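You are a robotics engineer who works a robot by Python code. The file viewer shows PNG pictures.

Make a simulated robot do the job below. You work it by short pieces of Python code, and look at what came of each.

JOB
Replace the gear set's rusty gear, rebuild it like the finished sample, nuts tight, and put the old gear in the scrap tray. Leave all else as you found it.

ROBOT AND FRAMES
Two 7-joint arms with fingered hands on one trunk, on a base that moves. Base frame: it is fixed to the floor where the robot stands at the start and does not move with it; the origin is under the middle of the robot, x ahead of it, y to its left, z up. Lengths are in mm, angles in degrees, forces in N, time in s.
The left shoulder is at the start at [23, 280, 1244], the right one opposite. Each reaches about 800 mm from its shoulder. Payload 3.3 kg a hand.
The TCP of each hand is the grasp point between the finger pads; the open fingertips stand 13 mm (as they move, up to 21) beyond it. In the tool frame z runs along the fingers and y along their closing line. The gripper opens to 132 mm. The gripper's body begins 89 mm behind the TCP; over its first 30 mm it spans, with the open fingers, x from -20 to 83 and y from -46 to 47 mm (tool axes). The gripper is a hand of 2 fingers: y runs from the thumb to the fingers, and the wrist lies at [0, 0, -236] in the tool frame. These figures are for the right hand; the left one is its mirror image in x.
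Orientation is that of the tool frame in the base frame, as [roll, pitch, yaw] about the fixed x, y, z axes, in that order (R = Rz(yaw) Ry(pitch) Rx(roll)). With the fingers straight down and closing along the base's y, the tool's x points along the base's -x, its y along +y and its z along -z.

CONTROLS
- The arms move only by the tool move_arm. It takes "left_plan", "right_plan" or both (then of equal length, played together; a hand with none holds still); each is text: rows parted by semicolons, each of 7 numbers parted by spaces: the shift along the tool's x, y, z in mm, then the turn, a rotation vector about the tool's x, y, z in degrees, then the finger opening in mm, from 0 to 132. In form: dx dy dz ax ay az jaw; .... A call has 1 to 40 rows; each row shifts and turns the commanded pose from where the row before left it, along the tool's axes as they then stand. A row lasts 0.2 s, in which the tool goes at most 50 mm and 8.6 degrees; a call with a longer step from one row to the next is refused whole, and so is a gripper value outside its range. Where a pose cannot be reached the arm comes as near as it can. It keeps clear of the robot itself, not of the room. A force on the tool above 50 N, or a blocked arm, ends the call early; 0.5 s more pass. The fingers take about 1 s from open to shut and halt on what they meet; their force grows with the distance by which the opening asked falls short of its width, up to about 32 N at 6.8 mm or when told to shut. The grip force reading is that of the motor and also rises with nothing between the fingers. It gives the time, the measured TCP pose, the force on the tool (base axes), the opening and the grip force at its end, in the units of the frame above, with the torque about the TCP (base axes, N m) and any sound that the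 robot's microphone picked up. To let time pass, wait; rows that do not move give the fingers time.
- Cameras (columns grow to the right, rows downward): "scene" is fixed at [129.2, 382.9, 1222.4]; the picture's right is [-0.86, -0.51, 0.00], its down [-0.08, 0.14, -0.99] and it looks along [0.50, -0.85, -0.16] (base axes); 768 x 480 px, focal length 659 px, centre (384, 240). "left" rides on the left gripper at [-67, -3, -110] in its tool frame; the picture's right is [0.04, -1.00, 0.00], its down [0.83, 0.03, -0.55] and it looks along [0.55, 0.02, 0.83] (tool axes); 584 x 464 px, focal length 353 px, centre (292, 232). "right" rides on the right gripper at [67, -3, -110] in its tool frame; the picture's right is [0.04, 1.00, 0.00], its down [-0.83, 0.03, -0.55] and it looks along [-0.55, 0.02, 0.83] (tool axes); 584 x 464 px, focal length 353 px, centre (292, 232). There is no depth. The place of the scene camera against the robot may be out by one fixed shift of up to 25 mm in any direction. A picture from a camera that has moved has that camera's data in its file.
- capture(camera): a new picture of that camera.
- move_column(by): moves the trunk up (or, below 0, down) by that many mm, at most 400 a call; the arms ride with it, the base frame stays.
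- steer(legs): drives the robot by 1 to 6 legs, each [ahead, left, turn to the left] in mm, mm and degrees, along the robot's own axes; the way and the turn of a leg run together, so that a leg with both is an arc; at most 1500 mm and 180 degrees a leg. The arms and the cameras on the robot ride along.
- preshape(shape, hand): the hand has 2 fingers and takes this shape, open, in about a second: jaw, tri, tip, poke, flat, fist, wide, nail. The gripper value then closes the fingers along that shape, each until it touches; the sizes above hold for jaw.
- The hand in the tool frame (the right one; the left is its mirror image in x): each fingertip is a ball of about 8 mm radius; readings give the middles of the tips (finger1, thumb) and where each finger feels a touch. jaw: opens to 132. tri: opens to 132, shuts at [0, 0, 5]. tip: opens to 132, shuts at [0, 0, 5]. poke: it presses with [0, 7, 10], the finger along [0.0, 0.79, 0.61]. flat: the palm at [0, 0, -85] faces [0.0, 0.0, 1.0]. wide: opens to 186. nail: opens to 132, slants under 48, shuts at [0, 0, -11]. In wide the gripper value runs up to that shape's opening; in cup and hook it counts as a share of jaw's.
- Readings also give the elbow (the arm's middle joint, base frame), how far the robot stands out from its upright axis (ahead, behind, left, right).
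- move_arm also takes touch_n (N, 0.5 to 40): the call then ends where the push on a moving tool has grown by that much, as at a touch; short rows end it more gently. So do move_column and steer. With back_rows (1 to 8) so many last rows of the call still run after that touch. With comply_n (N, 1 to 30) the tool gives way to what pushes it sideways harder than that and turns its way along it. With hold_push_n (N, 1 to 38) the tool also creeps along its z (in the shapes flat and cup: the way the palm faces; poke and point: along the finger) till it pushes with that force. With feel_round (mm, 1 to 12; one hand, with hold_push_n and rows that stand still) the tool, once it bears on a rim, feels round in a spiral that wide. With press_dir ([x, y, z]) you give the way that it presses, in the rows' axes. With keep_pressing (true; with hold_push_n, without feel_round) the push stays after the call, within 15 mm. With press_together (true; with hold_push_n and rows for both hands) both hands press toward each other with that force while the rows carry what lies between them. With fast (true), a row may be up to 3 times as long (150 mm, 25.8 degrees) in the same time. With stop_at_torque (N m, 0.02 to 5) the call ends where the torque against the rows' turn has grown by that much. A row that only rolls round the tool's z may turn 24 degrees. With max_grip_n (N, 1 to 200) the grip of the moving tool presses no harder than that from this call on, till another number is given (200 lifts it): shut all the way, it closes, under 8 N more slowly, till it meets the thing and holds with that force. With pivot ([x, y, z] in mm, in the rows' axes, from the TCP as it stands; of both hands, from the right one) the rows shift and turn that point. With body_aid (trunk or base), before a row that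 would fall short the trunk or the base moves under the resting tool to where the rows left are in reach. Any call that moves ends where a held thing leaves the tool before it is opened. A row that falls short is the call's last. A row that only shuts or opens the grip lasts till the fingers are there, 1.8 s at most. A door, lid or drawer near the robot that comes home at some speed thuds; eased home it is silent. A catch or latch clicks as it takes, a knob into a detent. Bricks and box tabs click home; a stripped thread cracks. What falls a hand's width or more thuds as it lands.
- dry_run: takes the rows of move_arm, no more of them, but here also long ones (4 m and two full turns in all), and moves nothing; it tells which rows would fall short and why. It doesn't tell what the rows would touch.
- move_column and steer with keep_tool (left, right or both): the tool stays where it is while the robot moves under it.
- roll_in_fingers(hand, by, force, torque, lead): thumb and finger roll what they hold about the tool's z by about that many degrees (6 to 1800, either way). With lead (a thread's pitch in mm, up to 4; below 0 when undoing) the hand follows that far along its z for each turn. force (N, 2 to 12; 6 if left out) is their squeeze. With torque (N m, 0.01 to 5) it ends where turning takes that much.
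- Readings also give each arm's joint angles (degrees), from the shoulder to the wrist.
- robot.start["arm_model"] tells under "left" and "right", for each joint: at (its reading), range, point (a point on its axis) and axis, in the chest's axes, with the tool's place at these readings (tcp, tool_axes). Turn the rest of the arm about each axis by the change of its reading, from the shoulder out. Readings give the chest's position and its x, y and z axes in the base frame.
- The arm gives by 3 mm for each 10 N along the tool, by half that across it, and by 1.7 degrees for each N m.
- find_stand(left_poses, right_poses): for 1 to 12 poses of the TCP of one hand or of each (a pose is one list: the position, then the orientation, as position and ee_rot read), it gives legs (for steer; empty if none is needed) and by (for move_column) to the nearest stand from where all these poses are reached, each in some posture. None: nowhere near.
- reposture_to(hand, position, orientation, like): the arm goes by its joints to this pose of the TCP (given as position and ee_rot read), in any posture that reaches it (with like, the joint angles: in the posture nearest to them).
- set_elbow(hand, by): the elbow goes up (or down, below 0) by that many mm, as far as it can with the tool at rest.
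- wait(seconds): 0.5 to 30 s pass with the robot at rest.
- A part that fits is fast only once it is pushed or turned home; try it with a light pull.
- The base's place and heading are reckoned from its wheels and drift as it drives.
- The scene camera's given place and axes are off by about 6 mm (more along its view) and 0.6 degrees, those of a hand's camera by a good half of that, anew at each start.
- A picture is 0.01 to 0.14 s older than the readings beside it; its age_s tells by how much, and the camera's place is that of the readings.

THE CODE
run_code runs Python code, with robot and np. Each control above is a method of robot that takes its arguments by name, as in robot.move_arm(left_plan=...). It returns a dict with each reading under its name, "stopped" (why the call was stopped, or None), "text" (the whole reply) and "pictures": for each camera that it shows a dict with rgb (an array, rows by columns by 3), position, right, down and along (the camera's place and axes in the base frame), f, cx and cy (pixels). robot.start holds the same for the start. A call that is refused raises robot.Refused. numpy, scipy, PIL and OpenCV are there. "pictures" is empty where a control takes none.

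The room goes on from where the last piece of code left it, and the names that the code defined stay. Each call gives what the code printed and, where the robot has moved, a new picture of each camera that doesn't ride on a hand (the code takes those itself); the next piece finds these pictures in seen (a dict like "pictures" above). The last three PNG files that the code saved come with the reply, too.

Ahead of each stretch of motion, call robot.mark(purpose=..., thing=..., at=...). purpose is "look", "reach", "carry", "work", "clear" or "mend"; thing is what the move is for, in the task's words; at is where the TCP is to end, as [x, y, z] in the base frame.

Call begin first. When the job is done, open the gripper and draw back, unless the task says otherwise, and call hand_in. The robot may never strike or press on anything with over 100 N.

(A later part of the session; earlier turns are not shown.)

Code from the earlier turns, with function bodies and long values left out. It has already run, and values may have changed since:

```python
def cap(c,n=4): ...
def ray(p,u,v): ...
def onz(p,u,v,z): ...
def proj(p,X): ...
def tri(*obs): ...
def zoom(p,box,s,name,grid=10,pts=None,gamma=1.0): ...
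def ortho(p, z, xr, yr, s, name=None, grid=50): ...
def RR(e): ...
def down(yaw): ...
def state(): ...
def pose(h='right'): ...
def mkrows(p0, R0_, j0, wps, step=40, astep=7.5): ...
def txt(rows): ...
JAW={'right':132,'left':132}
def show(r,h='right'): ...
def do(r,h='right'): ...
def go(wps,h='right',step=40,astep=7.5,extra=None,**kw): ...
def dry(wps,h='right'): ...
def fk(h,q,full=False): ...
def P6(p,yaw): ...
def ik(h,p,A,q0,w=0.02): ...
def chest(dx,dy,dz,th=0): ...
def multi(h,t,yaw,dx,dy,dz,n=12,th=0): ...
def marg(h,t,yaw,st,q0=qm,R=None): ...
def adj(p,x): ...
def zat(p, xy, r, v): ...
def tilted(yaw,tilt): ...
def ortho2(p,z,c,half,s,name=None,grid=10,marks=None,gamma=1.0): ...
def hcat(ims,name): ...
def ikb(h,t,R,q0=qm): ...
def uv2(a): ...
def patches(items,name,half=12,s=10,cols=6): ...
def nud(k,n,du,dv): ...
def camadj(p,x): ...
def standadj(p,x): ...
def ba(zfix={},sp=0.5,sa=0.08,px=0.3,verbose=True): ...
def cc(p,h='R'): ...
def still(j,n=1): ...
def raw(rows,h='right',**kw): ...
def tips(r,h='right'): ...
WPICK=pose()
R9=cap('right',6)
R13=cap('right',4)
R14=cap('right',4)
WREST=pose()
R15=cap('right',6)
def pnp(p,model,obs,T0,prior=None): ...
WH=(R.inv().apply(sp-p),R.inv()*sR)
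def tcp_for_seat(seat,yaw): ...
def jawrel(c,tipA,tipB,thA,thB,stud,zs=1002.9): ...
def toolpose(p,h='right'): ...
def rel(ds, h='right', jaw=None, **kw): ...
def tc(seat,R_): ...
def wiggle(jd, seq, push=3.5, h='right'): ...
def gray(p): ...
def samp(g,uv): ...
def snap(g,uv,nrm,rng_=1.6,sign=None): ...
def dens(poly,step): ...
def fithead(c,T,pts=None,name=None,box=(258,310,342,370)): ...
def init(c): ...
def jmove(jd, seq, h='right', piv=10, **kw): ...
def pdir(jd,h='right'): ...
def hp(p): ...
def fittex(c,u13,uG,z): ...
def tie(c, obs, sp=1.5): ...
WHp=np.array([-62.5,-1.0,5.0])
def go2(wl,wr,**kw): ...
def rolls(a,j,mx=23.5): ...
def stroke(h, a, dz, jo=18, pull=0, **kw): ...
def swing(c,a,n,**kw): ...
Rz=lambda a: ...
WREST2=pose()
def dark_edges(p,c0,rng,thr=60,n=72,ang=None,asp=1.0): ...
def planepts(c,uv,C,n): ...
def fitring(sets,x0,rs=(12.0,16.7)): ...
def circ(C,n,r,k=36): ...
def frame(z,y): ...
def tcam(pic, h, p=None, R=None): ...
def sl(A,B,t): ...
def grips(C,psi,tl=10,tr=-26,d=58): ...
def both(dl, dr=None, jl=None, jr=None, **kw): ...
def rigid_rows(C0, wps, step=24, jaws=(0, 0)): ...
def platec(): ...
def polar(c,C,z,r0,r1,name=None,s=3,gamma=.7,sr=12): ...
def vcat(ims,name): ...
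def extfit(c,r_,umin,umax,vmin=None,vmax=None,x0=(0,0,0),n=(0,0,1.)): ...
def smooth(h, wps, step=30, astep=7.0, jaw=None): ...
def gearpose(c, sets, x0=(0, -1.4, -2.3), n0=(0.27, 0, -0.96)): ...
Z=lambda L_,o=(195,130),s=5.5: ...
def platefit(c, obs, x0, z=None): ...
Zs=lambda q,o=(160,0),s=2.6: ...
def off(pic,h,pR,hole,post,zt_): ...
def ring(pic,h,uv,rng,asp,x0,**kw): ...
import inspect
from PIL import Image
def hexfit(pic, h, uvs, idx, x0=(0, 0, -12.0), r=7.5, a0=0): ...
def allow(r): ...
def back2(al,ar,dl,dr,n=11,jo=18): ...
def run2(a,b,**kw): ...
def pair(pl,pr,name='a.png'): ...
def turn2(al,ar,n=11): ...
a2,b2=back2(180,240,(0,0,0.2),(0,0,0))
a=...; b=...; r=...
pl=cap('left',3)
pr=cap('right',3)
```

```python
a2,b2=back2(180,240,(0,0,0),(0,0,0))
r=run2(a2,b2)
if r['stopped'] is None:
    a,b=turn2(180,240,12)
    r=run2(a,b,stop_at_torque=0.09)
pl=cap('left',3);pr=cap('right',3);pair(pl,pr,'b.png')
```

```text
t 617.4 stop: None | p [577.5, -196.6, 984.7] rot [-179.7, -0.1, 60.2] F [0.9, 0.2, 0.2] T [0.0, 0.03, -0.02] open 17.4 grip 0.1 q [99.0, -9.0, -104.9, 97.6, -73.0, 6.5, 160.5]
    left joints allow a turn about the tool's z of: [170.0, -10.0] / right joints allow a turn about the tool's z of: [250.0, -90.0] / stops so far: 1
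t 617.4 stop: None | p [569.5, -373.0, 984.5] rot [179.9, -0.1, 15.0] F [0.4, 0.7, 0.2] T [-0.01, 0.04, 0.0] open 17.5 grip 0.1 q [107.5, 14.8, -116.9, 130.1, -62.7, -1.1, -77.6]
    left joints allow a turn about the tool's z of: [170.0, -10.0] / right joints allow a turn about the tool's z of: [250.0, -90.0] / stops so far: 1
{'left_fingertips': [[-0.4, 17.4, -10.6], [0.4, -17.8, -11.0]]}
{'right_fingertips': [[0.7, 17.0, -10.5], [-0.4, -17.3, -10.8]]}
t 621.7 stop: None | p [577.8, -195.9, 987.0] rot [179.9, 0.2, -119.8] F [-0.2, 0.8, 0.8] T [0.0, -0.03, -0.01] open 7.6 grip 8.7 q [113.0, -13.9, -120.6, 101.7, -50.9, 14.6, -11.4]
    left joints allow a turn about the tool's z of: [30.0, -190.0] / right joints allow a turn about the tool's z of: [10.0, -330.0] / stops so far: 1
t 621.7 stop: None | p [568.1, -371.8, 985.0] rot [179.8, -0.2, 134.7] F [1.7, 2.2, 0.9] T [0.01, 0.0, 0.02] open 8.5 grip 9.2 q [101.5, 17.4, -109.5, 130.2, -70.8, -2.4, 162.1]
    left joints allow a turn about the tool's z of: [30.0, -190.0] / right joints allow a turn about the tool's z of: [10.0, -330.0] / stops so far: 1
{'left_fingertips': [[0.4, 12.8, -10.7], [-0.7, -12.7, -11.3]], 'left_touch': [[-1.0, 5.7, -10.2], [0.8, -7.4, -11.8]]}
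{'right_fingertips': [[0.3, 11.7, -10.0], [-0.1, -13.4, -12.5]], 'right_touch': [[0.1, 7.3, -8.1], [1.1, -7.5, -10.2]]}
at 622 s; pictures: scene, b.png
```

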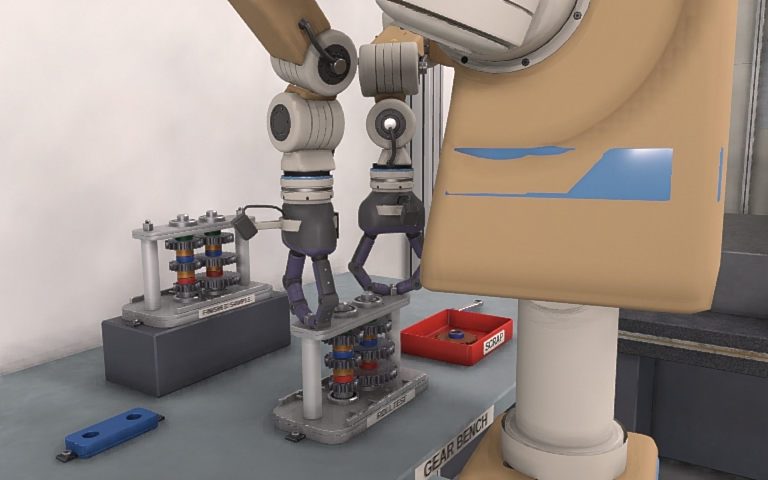

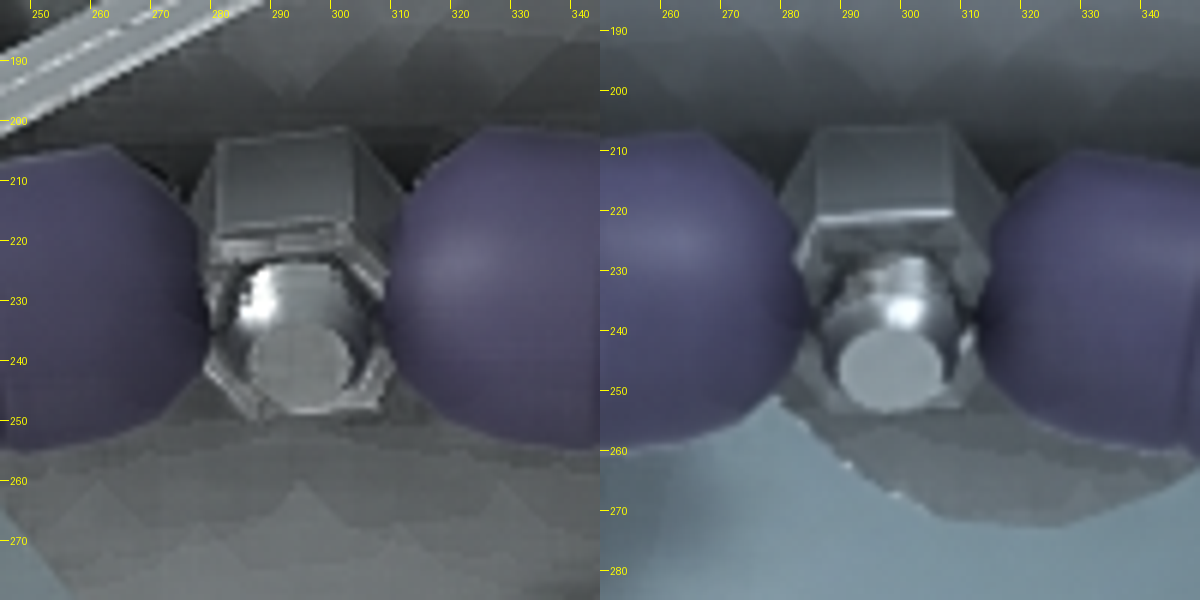

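```python
a2,b2=back2(180,240,(0,0,0),(0,0,0))
r=run2(a2,b2)
if r['stopped'] is None:
    a,b=turn2(180,240,12)
    r=run2(a,b,stop_at_torque=0.08)
pl=cap('left',3);pr=cap('right',3);pair(pl,pr,'b.png')
```

```text
t 625.4 stop: None | p [577.9, -196.5, 987.6] rot [-179.7, -0.3, 59.8] F [-0.3, -0.5, 0.3] T [-0.03, -0.02, -0.01] open 16.1 grip 0.0 q [100.6, -9.2, -105.9, 98.3, -71.5, 7.6, 160.8]
    left joints allow a turn about the tool's z of: [170.0, -10.0] / right joints allow a turn about the tool's z of: [250.0, -90.0] / stops so far: 1
t 625.4 stop: None | p [569.5, -372.7, 984.9] rot [-179.7, 0.0, 14.9] F [0.5, 0.2, 0.1] T [0.01, -0.01, 0.02] open 17.2 grip 0.1 q [108.0, 15.2, -116.8, 130.6, -62.4, -0.8, -77.4]
    left joints allow a turn about the tool's z of: [170.0, -10.0] / right joints allow a turn about the tool's z of: [250.0, -90.0] / stops so far: 1
{'left_fingertips': [[-0.5, 16.4, -10.1], [0.4, -17.2, -11.2]]}
{'right_fingertips': [[-0.3, 16.7, -10.1], [0.4, -17.7, -12.1]]}
t 629.5 stop: stopped in row 13 (right hand): the torque grew by the amount asked; the commanded pose is now the measured one | p [578.1, -196.2, 987.7] rot [180.0, -0.1, -120.5] F [-0.3, 1.4, -0.6] T [-0.01, 0.03, 0.03] open 8.5 grip 9.2 q [111.4, -13.0, -119.2, 101.4, -53.0, 13.6, -13.1]
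    left joints allow a turn about the tool's z of: [50.0, -190.0] / right joints allow a turn about the tool's z of: [10.0, -330.0] / stops so far: 1 / stopped in row 13 (right hand): the torque grew by the amount asked; the commanded pose is now the measured one
t 629.5 stop: stopped in row 13 (right hand): the torque grew by the amount asked; the commanded pose is now the measured one | p [567.3, -372.0, 985.2] rot [179.9, 0.0, 135.0] F [0.1, 2.1, 1.0] T [0.0, -0.01, 0.07] open 7.8 grip 9.2 q [101.5, 17.3, -109.8, 129.9, -70.7, -2.3, 161.7]
    left joints allow a turn about the tool's z of: [50.0, -190.0] / right joints allow a turn about the tool's z of: [10.0, -330.0] / stops so far: 1 / stopped in row 13 (right hand): the torque grew by the amount asked; the commanded pose is now the measured one
{'left_fingertips': [[0.2, 11.6, -10.7], [0.5, -12.7, -12.2]], 'left_touch': [[-0.2, 6.0, -10.5], [-0.2, -6.9, -12.1]]}
{'right_fingertips': [[0.0, 12.4, -10.3], [-0.9, -13.8, -11.2]], 'right_touch': [[-0.6, 6.7, -8.4], [0.8, -7.7, -10.3]]}
at 630 s; pictures: scene, b.png
```

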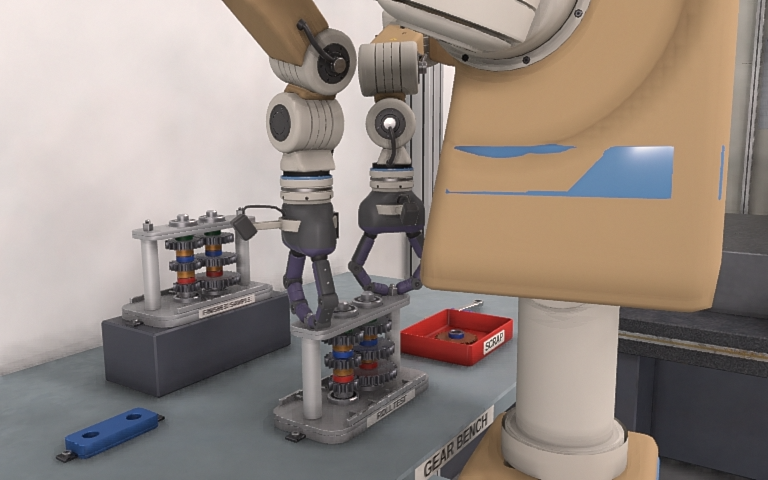

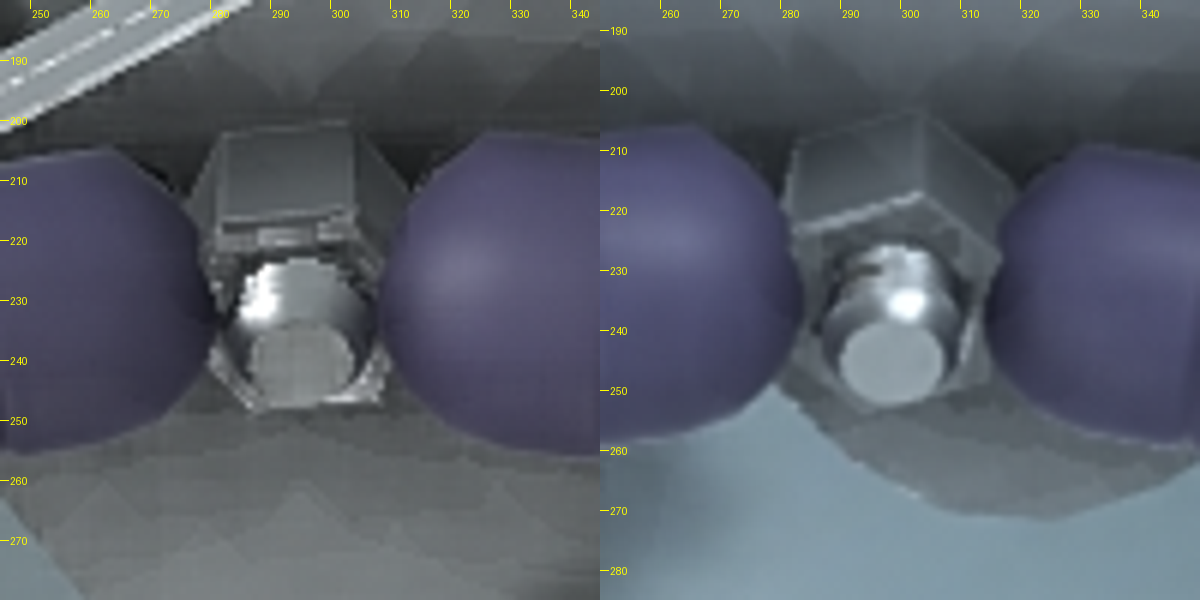

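```python
P,R=pose('right')
x=hexfit(pr,'right',[(282.3,223.8),(303.5,217.3)],[4,5],x0=(0,0,-12),a0=-20) if False else None
cr=tcam(pr,'right');A_=onz(cr,282.3,223.8,997.3);B_=onz(cr,303.5,217.3,997.3);d=B_-A_;print('edge',np.linalg.norm(d),np.degrees(np.arctan2(d[1],d[0]))%60)
a2,_=back2(180,240,(0,0,0.3),(0,0,0));a,_=turn2(180,240);a=a2+a
RSP=down(78)
b=still(24,1)+smooth('right',[(P+[0,0,36],R,24),((590,-470,1035),down(-5),24),((620,-660,1000),down(55),24),((627,-712,950),RSP,24)],step=26,astep=7.5)
for row in b: row[6]=24
print(len(a),len(b));n=max(len(a),len(b));a+=still(0,n-len(a));b+=still(24,n-len(b))
print(robot.dry_run(left_plan=txt(a),right_plan=txt(b))['text'])
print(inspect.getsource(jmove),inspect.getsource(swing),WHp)
```

```text
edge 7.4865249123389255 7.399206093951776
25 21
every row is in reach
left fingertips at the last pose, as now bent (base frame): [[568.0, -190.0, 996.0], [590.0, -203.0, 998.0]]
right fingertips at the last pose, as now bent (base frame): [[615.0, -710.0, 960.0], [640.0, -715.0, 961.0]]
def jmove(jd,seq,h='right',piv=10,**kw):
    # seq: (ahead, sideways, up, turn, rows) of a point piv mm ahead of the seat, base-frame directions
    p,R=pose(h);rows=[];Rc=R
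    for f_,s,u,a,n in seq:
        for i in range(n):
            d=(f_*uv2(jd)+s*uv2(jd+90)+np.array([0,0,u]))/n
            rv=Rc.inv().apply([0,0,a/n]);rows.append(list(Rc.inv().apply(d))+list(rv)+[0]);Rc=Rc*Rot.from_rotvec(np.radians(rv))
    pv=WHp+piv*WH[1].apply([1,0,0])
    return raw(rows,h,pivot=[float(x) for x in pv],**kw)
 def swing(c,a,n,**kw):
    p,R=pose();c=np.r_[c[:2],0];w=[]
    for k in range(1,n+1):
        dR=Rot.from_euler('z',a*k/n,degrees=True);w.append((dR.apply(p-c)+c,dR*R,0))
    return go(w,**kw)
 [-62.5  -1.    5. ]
at 630 s; pictures: scene
```

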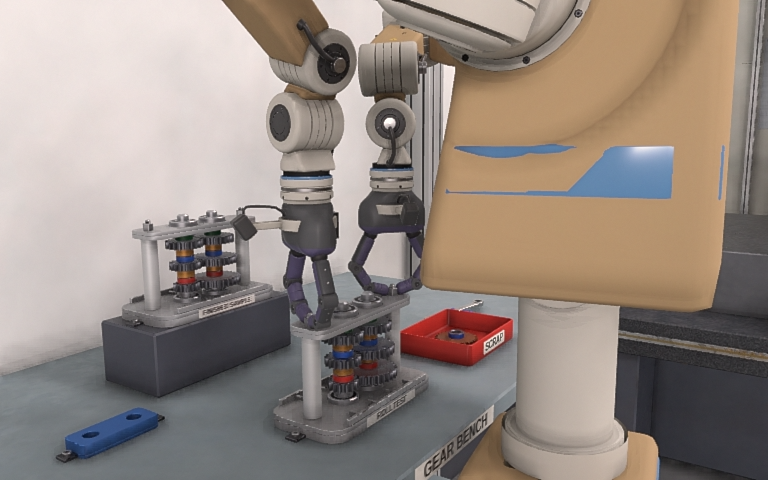

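```python
robot.mark(purpose='reach',thing='spanner (right hand), while the left runs its nut down',at=[627,-712,950])
r=run2(a,b)
pl=cap('left',3)
r=robot.preshape(shape='jaw',hand='right');JAW['right']=132;do(r,'right')
pr=cap('right',3);zoom(pl,(245,180,345,280),6,'a.png')
Image.fromarray(pr['rgb']).save('b.png')
cr=tcam(pr,'right');ortho2(cr,883,(632,-715),(50,100),5,'c.png');print(WH)
```

```text
t 635.8 stop: None | p [577.6, -195.7, 985.4] rot [179.9, 0.0, -120.6] F [0.0, 3.4, -0.3] T [0.0, 0.03, -0.03] open 9.1 grip 8.6 q [112.4, -13.5, -120.7, 101.5, -50.9, 14.3, -12.8]
    left joints allow a turn about the tool's z of: [40.0, -190.0] / right joints allow a turn about the tool's z of: [220.0, -120.0] / stops so far: 1
t 635.8 stop: None | p [626.9, -713.1, 949.0] rot [179.9, -0.1, -102.2] F [-0.1, -0.9, 0.2] T [-0.02, -0.03, 0.04] open 24.8 grip 0.1 q [108.5, 78.4, -126.6, 105.6, -70.9, -1.8, -45.8]
    left joints allow a turn about the tool's z of: [40.0, -190.0] / right joints allow a turn about the tool's z of: [220.0, -120.0] / stops so far: 1
{'left_fingertips': [[0.2, 11.6, -10.7], [0.5, -12.7, -12.2]], 'left_touch': [[-1.0, 6.4, -8.4], [-0.1, -6.8, -12.1]]}
{'right_fingertips': [[-0.2, 20.4, -10.6], [0.2, -19.9, -11.2]]}
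t 636.7 stop: None | p [627.0, -713.1, 949.1] rot [179.9, -0.1, -102.2] F [0.1, -1.2, -0.1] T [0.0, 0.0, 0.02] open 126.3 grip 0.1 q [108.5, 78.4, -126.6, 105.6, -70.9, -1.8, -45.8]
    stops so far: 1
(array([-73.653,   2.764,   5.522]), Rotation.from_matrix(array([[-0.964,  0.259, -0.053],
                            [ 0.258,  0.965,  0.037],
                            [ 0.06 ,  0.022, -0.998]])))
at 637 s; pictures: scene, a.png, b.png, c.png
```

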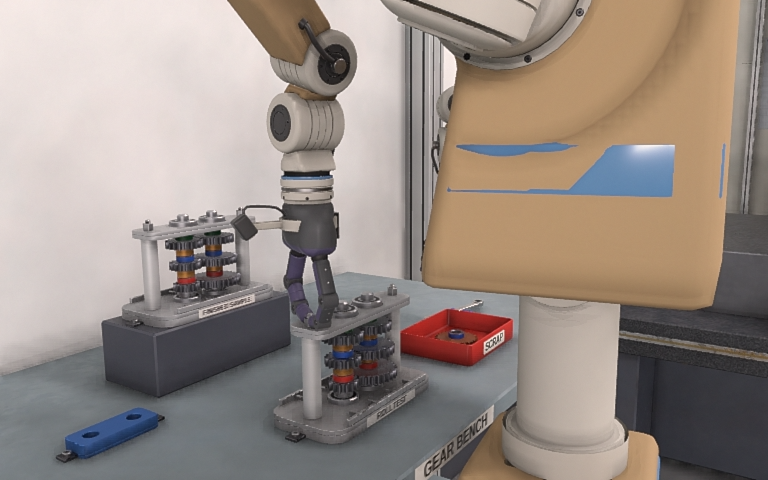

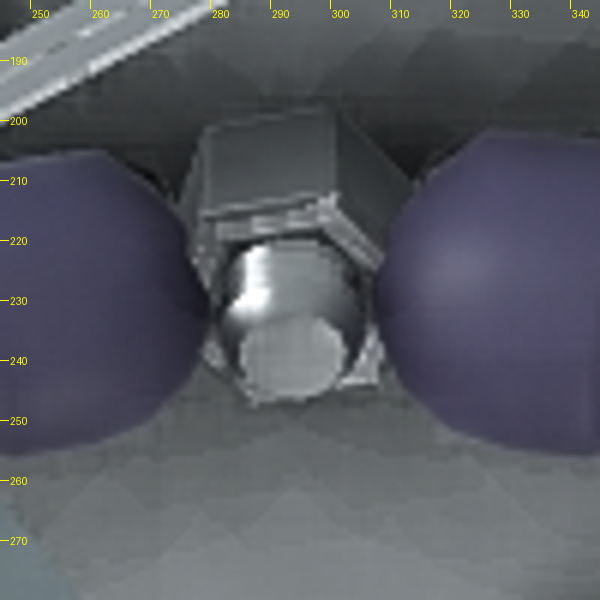

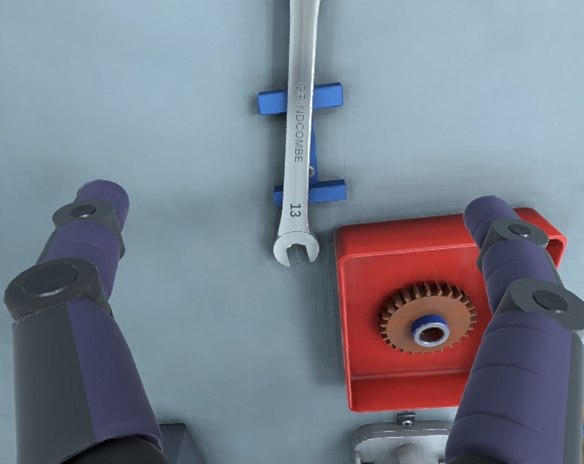

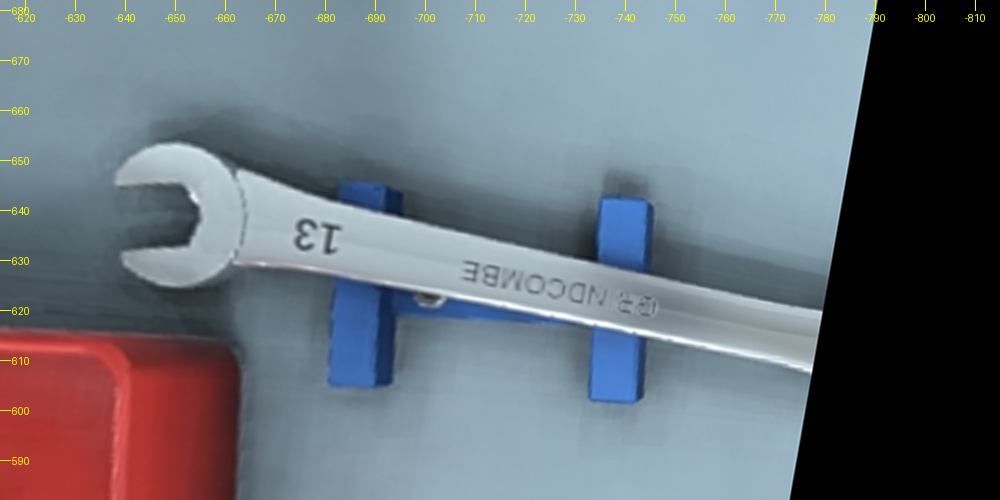

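```python
ortho2(cr,874,(632,-705),(45,85),7,'c.png')
```

```text
at 637 s; pictures: c.png
```

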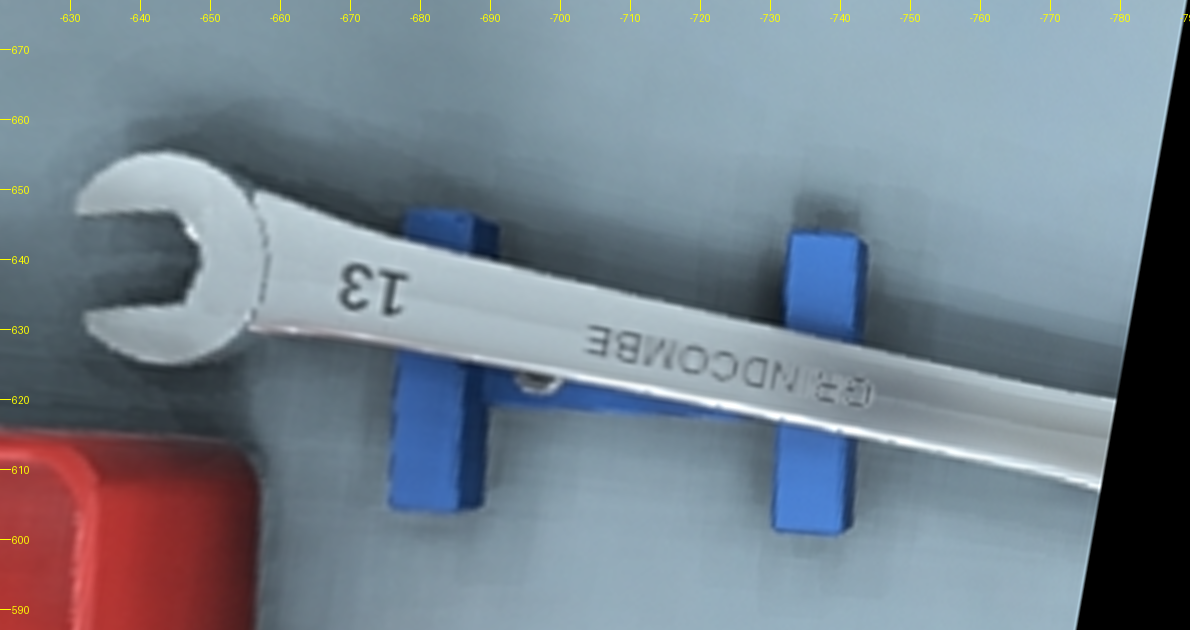

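```python
P,R=pose('right')
a2,_=back2(180,240,(0,0,0),(0,0,0))
b=[[0,0,0,0,0,0,100]]
T=np.array([627.8,-712,880.5]);d=R.inv().apply(T-P)
w=np.array([.5,1,1.3,1.4,1.4,1.3,1.1,.9,.7,.5,.3,.15,0]);w/=w.sum()
js=[105,80,55,38,30,28,28,28,28,28,28,28,28]
b=[list(d*k)+[0,0,0,j] for k,j in zip(w,js)]
print(len(a2),len(b))
robot.mark(purpose='reach',thing='spanner (right hand), while the left runs its nut down',at=[627.8,-712,877.5])
r=run2(a2,b)
pl=cap('left',3);pr=cap('right',3);zoom(pl,(245,180,345,280),6,'a.png');Image.fromarray(pr['rgb']).save('b.png')
a,_=turn2(180,240,9)
r=raw(a,'left',stop_at_torque=0.08);tips(r,'left')
pl=cap('left',3);zoom(pl,(245,180,345,280),6,'c.png')
```

```text
13 13
t 640.3 stop: None | p [579.5, -196.5, 985.7] rot [-179.9, 0.1, 59.7] F [0.0, -0.6, 0.1] T [0.03, -0.01, 0.02] open 16.6 grip 0.1 q [98.7, -8.3, -105.4, 98.1, -72.3, 5.8, 159.5]
    left joints allow a turn about the tool's z of: [170.0, -10.0] / right joints allow a turn about the tool's z of: [220.0, -120.0] / stops so far: 1
t 640.3 stop: None | p [628.6, -712.3, 879.5] rot [179.9, -0.1, -102.2] F [-0.4, -0.6, 0.3] T [0.01, -0.01, -0.01] open 28.0 grip 0.1 q [88.6, 73.8, -121.2, 98.3, -57.5, -5.2, -48.5]
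    left joints allow a turn about the tool's z of: [170.0, -10.0] / right joints allow a turn about the tool's z of: [220.0, -120.0] / stops so far: 1
{'left_fingertips': [[0.0, 16.6, -11.1], [0.2, -17.4, -10.7]]}
{'right_fingertips': [[0.5, 21.4, 4.8], [0.9, -22.6, 5.5]]}
t 643.3 stop: None | p [578.2, -195.2, 985.2] rot [179.8, 0.0, -120.4] F [-1.3, -0.3, 0.6] T [0.01, 0.0, 0.1] open 10.0 grip 8.7 q [110.7, -12.5, -118.9, 101.3, -53.6, 13.4, -13.8]
    left joints allow a turn about the tool's z of: [60.0, -190.0] / stops so far: 1
{'left_fingertips': [[-0.2, 12.6, -10.6], [-0.4, -13.6, -11.2]], 'left_touch': [[-1.6, 6.7, -9.6], [1.8, -6.7, -11.6]]}
at 643 s; pictures: scene, a.png, b.png, c.png
```

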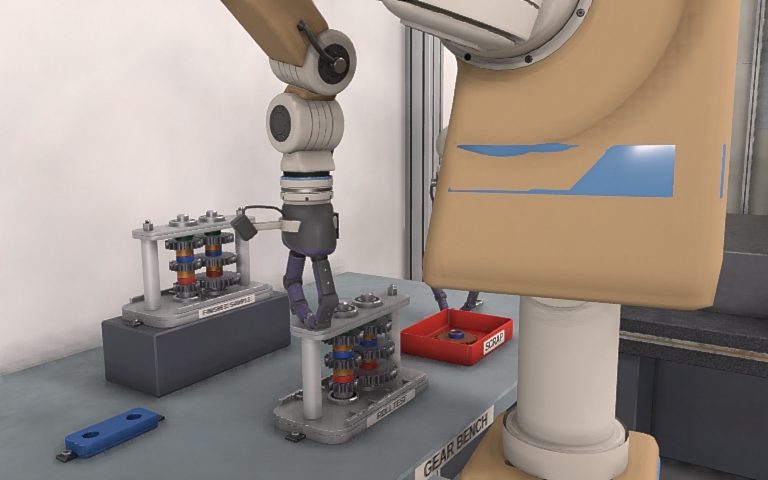

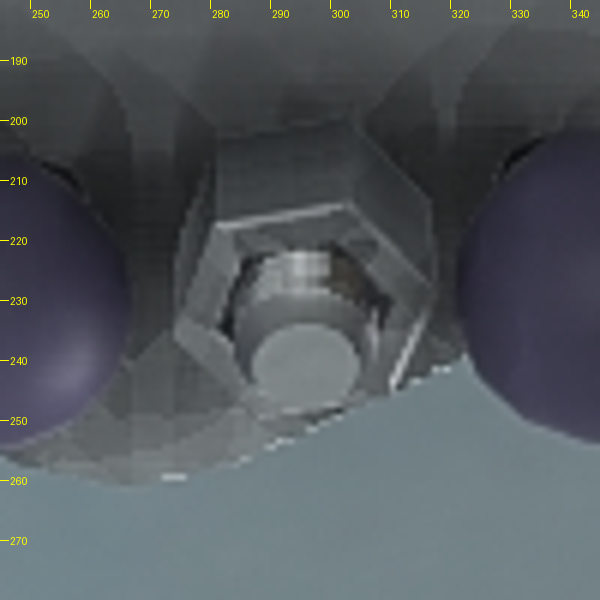

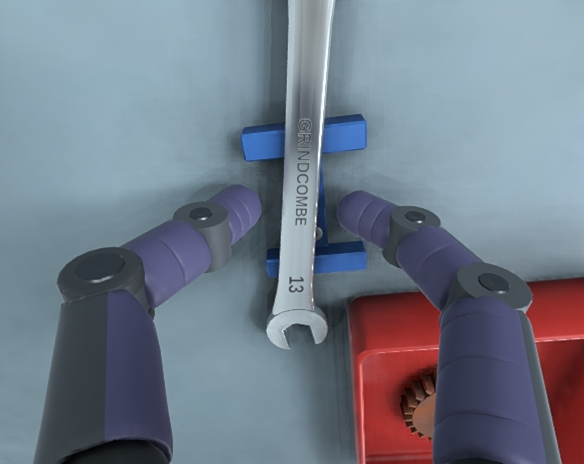

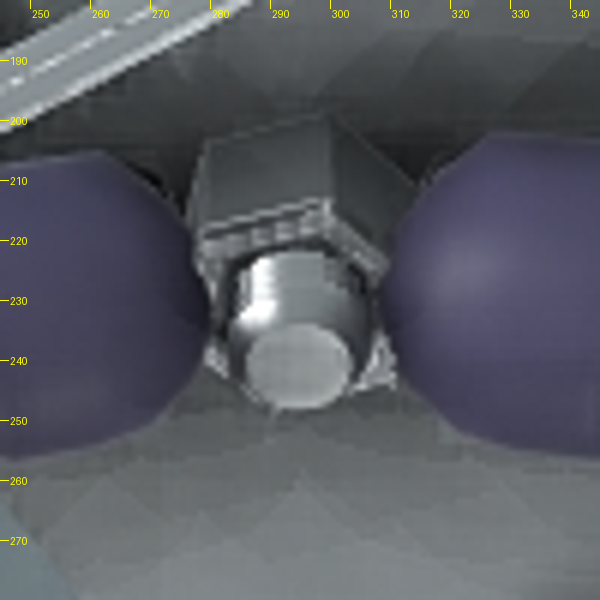

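```python
def nutang(pic,h,uv1,uv2_,z=997.3):
    c=tcam(pic,h);A_=onz(c,*uv1,z);B_=onz(c,*uv2_,z);d=B_-A_;an=np.degrees(np.arctan2(d[1],d[0]))%60;print('edge',np.linalg.norm(d).round(2),'corner dir',an.round(1));return an
nutang(pl,'left',(278.3,218.3),(299.3,213))
robot.mark(purpose='work',thing='left nut',at=[578.2,-195.5,985.5])
r=raw([[0,0,0,0,0,6,0]]*4,'left',stop_at_torque=0.06);tips(r,'left')
pl=cap('left',3);zoom(pl,(245,180,345,280),6,'a.png')
robot.mark(purpose='reach',thing='spanner',at=[628,-712,877.5])
r=raw([[0,0.5,1.8,0,0,0,28]]+still(0,3),'right',max_grip_n=200);tips(r,'right')
pr=cap('right',3);Image.fromarray(pr['rgb']).save('b.png')
```

```text
edge 7.01 corner dir 43.6
t 644.5 stop: None | p [580.1, -194.7, 986.0] rot [-179.8, 0.2, -144.5] F [1.0, 3.3, 1.4] T [-0.01, 0.06, 0.04] open 10.3 grip 9.3 q [111.4, -12.5, -119.3, 101.7, -53.0, 13.2, -37.3]
    left joints allow a turn about the tool's z of: [50.0, -220.0] / stops so far: 1
{'left_fingertips': [[0.7, 12.8, -11.1], [-0.4, -13.6, -11.2]], 'left_touch': [[2.4, 7.5, -6.8], [0.5, -6.8, -10.5]]}
t 646.5 stop: None | p [627.1, -712.0, 883.2] rot [179.9, -0.1, -102.2] F [-2.6, -0.7, 13.4] T [-0.06, 0.04, -0.01] open 4.6 grip 0.1 q [89.2, 74.3, -121.0, 98.7, -58.3, -5.1, -48.6]
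    right joints allow a turn about the tool's z of: [220.0, -120.0] / stops so far: 1
{'right_fingertips': [[0.0, 7.5, 3.6], [-0.3, -5.6, 3.3]], 'right_touch': [[0.5, 5.5, 8.1], [0.4, -5.0, 8.6]]}
at 646 s; pictures: scene, a.png, b.png
```

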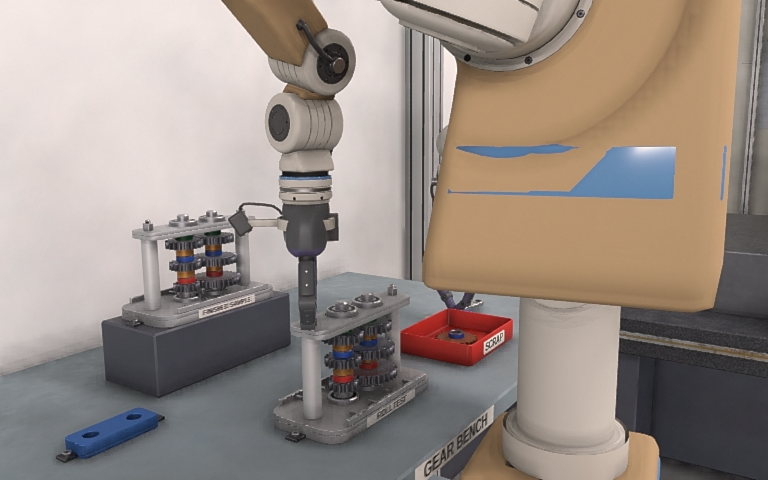

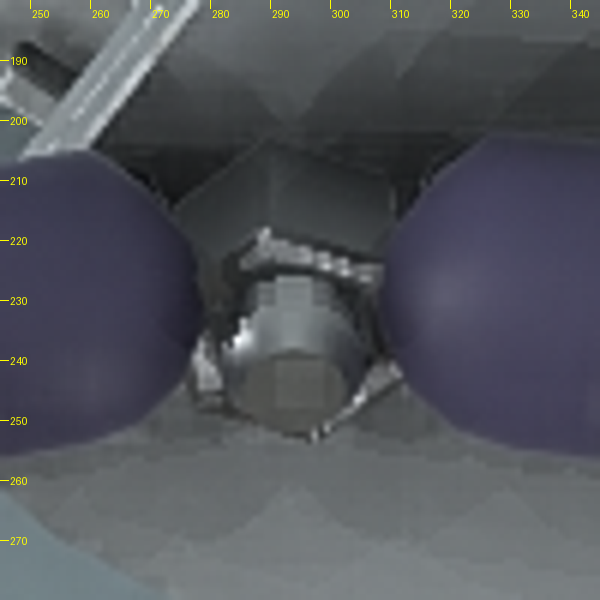

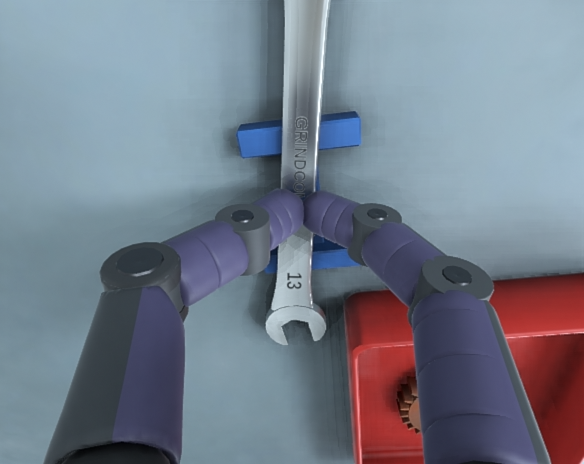

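```python
nutang(pl,'left',(288.7,218.7),(308.5,225))
robot.mark(purpose='mend',thing='spanner',at=[628,-712,874.5])
r=raw(still(28,2),'right')
r=raw([[0,0,1.2,0,0,0,28]]*5,'right',touch_n=2.5);tips(r,'right')
pr=cap('right',3);zoom(pr,(200,100,400,360),4,'b.png')
```

```text
edge 6.93 corner dir 42.5
t 648.6 stop: None | p [626.7, -710.5, 884.3] rot [179.9, -0.1, -102.2] F [0.5, -0.2, 0.0] T [0.03, -0.02, -0.01] open 28.8 grip 0.0 q [89.5, 74.7, -120.7, 99.4, -58.8, -5.4, -48.3]
    right joints allow a turn about the tool's z of: [220.0, -120.0] / stops so far: 1
t 650.3 stop: stopped in row 5 (right hand): the force on the tool changed by as much as was asked; the commanded pose now lies on the row's line, as far along as the tool got | p [626.5, -712.5, 874.4] rot [179.9, -0.1, -102.2] F [0.0, 0.4, -0.6] T [0.02, -0.04, 0.01] open 28.3 grip 0.1 q [87.6, 73.7, -121.0, 97.9, -56.7, -5.4, -48.7]
    right joints allow a turn about the tool's z of: [220.0, -120.0] / stops so far: 1 / stopped in row 5 (right hand): the force on the tool changed by as much as was asked; the commanded pose now lies on the row's line, as far along as the tool got
{'right_fingertips': [[-0.1, 21.8, 5.3], [0.4, -22.8, 4.8]]}
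at 650 s; pictures: scene, b.png
```

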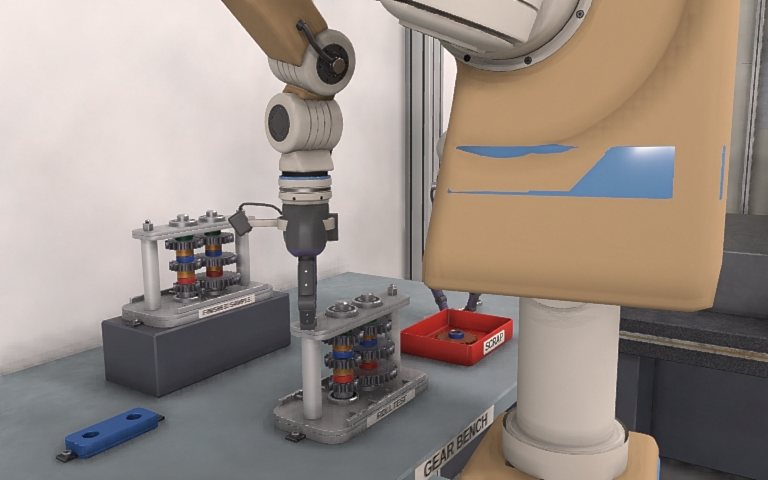

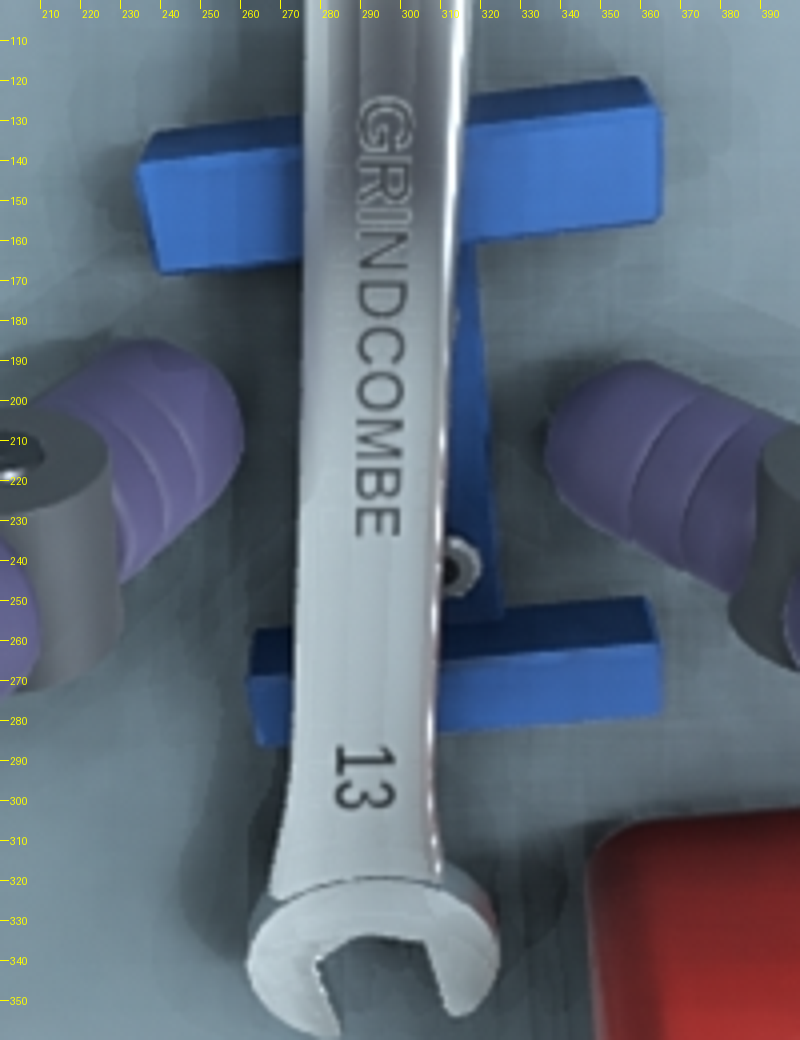

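```python
robot.mark(purpose='reach',thing='spanner',at=[628.6,-712.5,874.4])
r=raw([[0,-2.2,0,0,0,0,28]]+still(0,3),'right');tips(r,'right')
pr=cap('right',3);zoom(pr,(200,100,400,380),4,'b.png')
```

```text
t 651.5 stop: None | p [628.9, -710.7, 874.7] rot [179.8, -0.1, -102.2] F [-0.6, 1.0, 0.3] T [0.0, 0.05, 0.04] open 10.5 grip 7.3 q [87.5, 73.3, -121.0, 97.2, -56.7, -5.0, -48.9]
    right joints allow a turn about the tool's z of: [220.0, -120.0] / stops so far: 1
{'right_fingertips': [[0.5, 13.9, 5.6], [-0.8, -11.6, 3.8]], 'right_touch': [[-0.1, 8.6, 6.7], [-0.3, -5.4, 1.9]]}
at 651 s; pictures: scene, b.png
```

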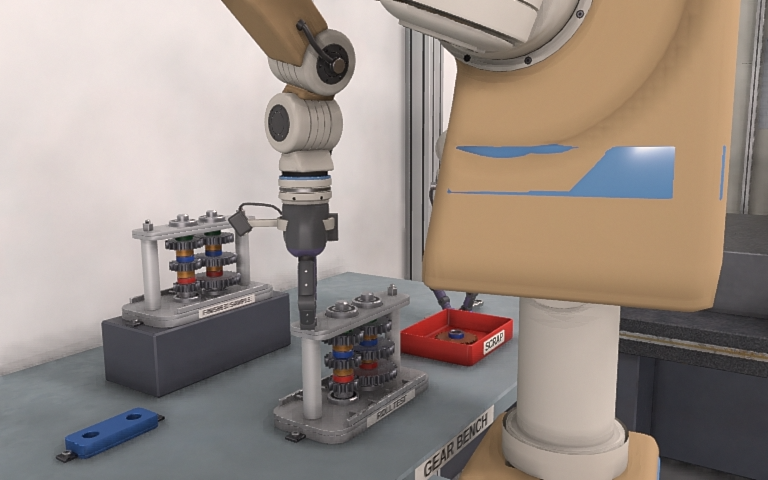

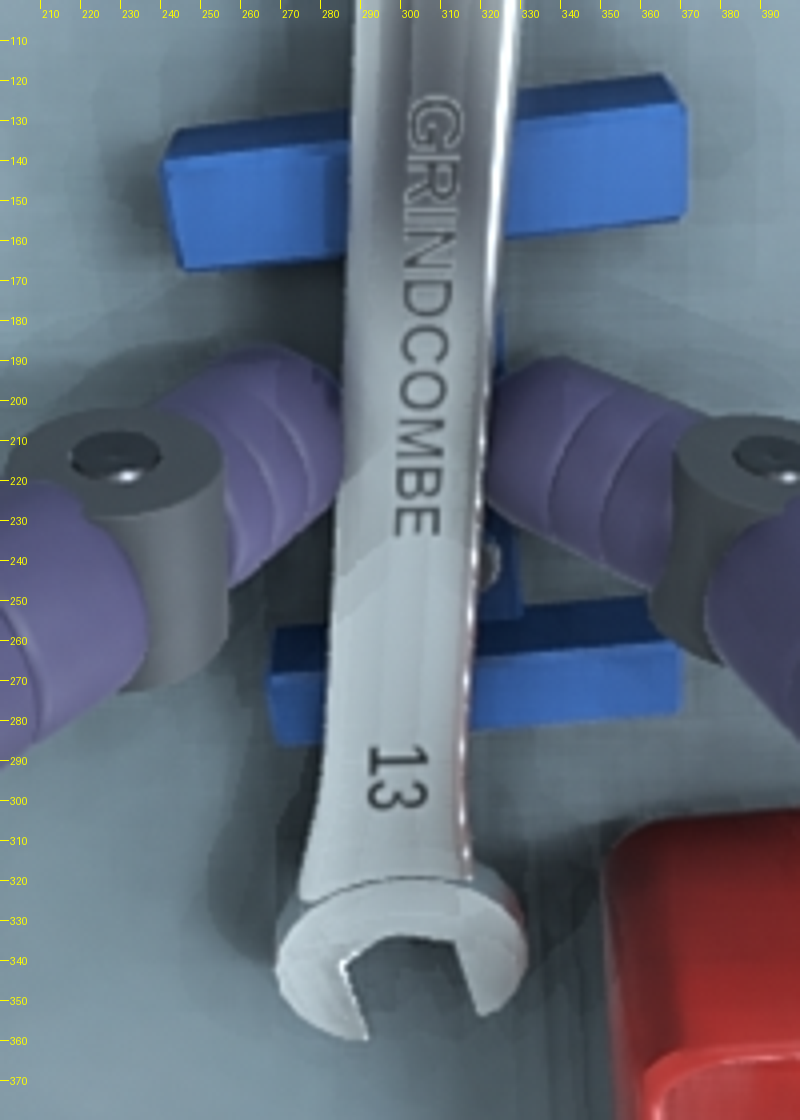

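```python
r=do(robot.wait(seconds=0.8));tips(r,'right')
pr=cap('right',3);zoom(pr,(200,100,400,380),4,'b.png')
```

```text
t 652.3 stop: None | p [625.9, -711.5, 874.7] rot [179.6, -0.2, -102.1] F [-5.3, 1.2, 2.2] T [0.05, 0.1, -0.02] open 6.2 grip 13.9 q [87.5, 73.2, -121.0, 97.2, -56.9, -4.8, -48.9]
    stops so far: 1
{'right_fingertips': [[-0.3, 11.1, 4.7], [0.7, -3.5, 2.1]], 'right_touch': [[-1.5, 7.8, 8.9], [0.0, 1.3, 1.3]]}
at 652 s; pictures: scene, b.png
```

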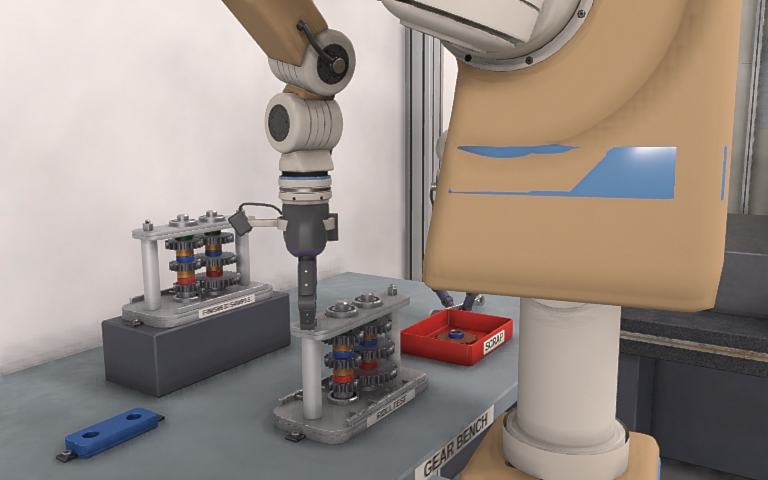

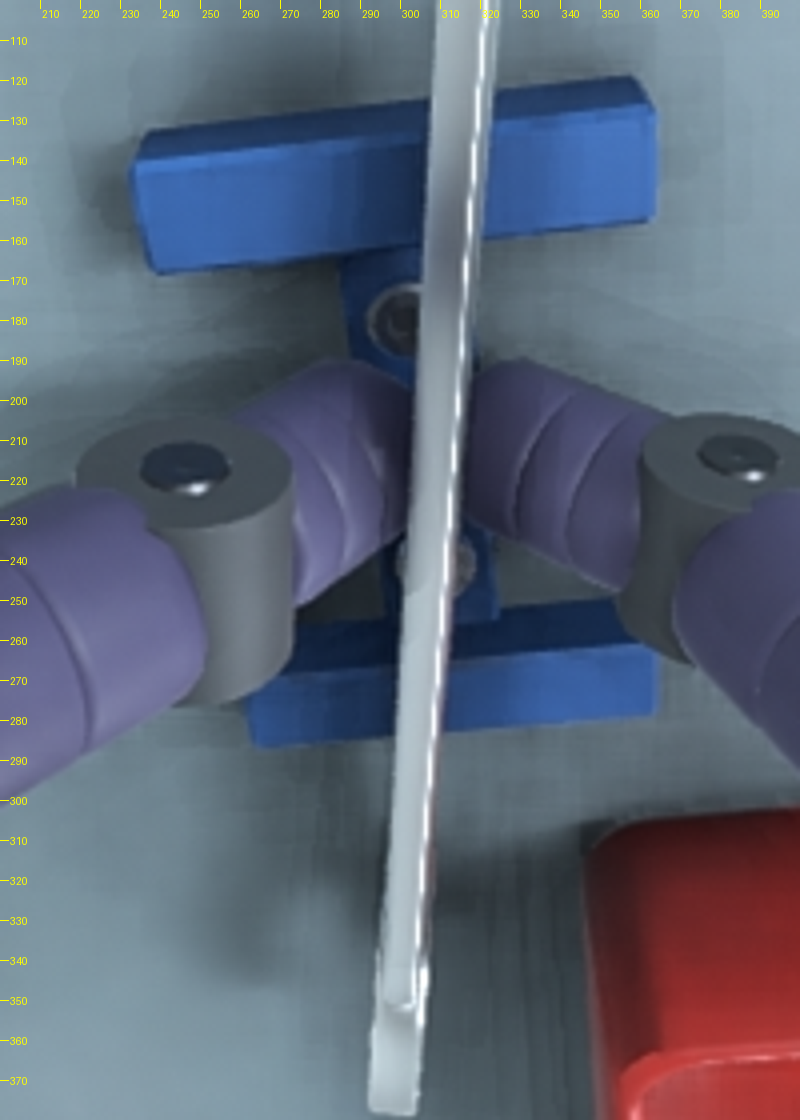

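```python
import linecache
ks=sorted([k for k in linecache.cache if k.startswith('code')],key=lambda s:int(s[4:]))
print(len(ks))
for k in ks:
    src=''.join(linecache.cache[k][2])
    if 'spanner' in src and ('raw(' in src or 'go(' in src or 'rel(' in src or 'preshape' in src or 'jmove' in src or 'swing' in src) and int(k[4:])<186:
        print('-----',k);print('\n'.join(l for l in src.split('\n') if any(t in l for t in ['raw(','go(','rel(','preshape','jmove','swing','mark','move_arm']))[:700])
```

```text
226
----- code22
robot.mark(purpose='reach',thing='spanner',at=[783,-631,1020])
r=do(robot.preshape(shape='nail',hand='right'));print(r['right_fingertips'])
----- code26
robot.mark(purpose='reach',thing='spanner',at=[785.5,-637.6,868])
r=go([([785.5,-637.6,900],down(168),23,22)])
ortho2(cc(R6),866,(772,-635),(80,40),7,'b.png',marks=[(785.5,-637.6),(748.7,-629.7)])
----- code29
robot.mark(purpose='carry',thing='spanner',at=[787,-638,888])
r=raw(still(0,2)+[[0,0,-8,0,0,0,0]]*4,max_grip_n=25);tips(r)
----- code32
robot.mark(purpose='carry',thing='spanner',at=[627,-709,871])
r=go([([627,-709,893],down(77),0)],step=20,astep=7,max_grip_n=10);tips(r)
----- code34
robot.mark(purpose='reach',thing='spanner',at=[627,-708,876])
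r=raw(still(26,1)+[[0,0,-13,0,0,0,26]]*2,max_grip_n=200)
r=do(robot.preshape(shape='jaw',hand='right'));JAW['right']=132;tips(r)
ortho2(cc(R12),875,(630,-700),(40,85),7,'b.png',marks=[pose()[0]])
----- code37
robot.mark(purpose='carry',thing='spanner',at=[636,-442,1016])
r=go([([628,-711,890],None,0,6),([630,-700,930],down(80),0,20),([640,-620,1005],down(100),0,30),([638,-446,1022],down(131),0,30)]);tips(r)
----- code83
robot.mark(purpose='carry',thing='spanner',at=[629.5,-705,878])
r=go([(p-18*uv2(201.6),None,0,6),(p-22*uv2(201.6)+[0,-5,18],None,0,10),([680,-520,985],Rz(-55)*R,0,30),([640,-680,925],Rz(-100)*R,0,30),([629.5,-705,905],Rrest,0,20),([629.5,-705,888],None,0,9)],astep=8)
at 652 s; pictures: none, as the robot has not moved
```

```python
print(WREST[0],WREST2[0],WPICK[0],WPICK[1].as_euler('xyz',degrees=True))
for n,p in (('R13',R13),('R14',R14),('R15',R15)): print(n,np.round(p['position'],1))
zoom(R13,(200,100,400,380),3,'t1.png');zoom(R14,(200,100,400,380),3,'t2.png')
def hcat(names,out):
    ims=[Image.open(n).copy() for n in names];im=Image.new('RGB',(sum(i.width for i in ims),max(i.height for i in ims)));x=0
    for i in ims: im.paste(i,(x,0));x+=i.width
    import os
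    for n in names: os.remove(n)
    im.save(out)
hcat(['t1.png','t2.png'],'a.png')
zoom(R15,(200,100,400,380),3,'t1.png');zoom(R9,(200,100,400,380),3,'t2.png');hcat(['t1.png','t2.png'],'b.png')
ps=cap('scene',6);zoom(ps,(420,270,520,340),10,'c.png')
```

```text
[ 627.9 -711.5  878.2] [ 630.5 -707.7  876.7] [ 787.7 -638.   856.1] [179.7  -0.3 -11.9]
R13 [ 615.5 -776.1  994.4]
R14 [ 616.  -777.2  986.8]
R15 [ 687.9 -496.9 1131.8]
at 652 s; pictures: a.png, b.png, c.png
```

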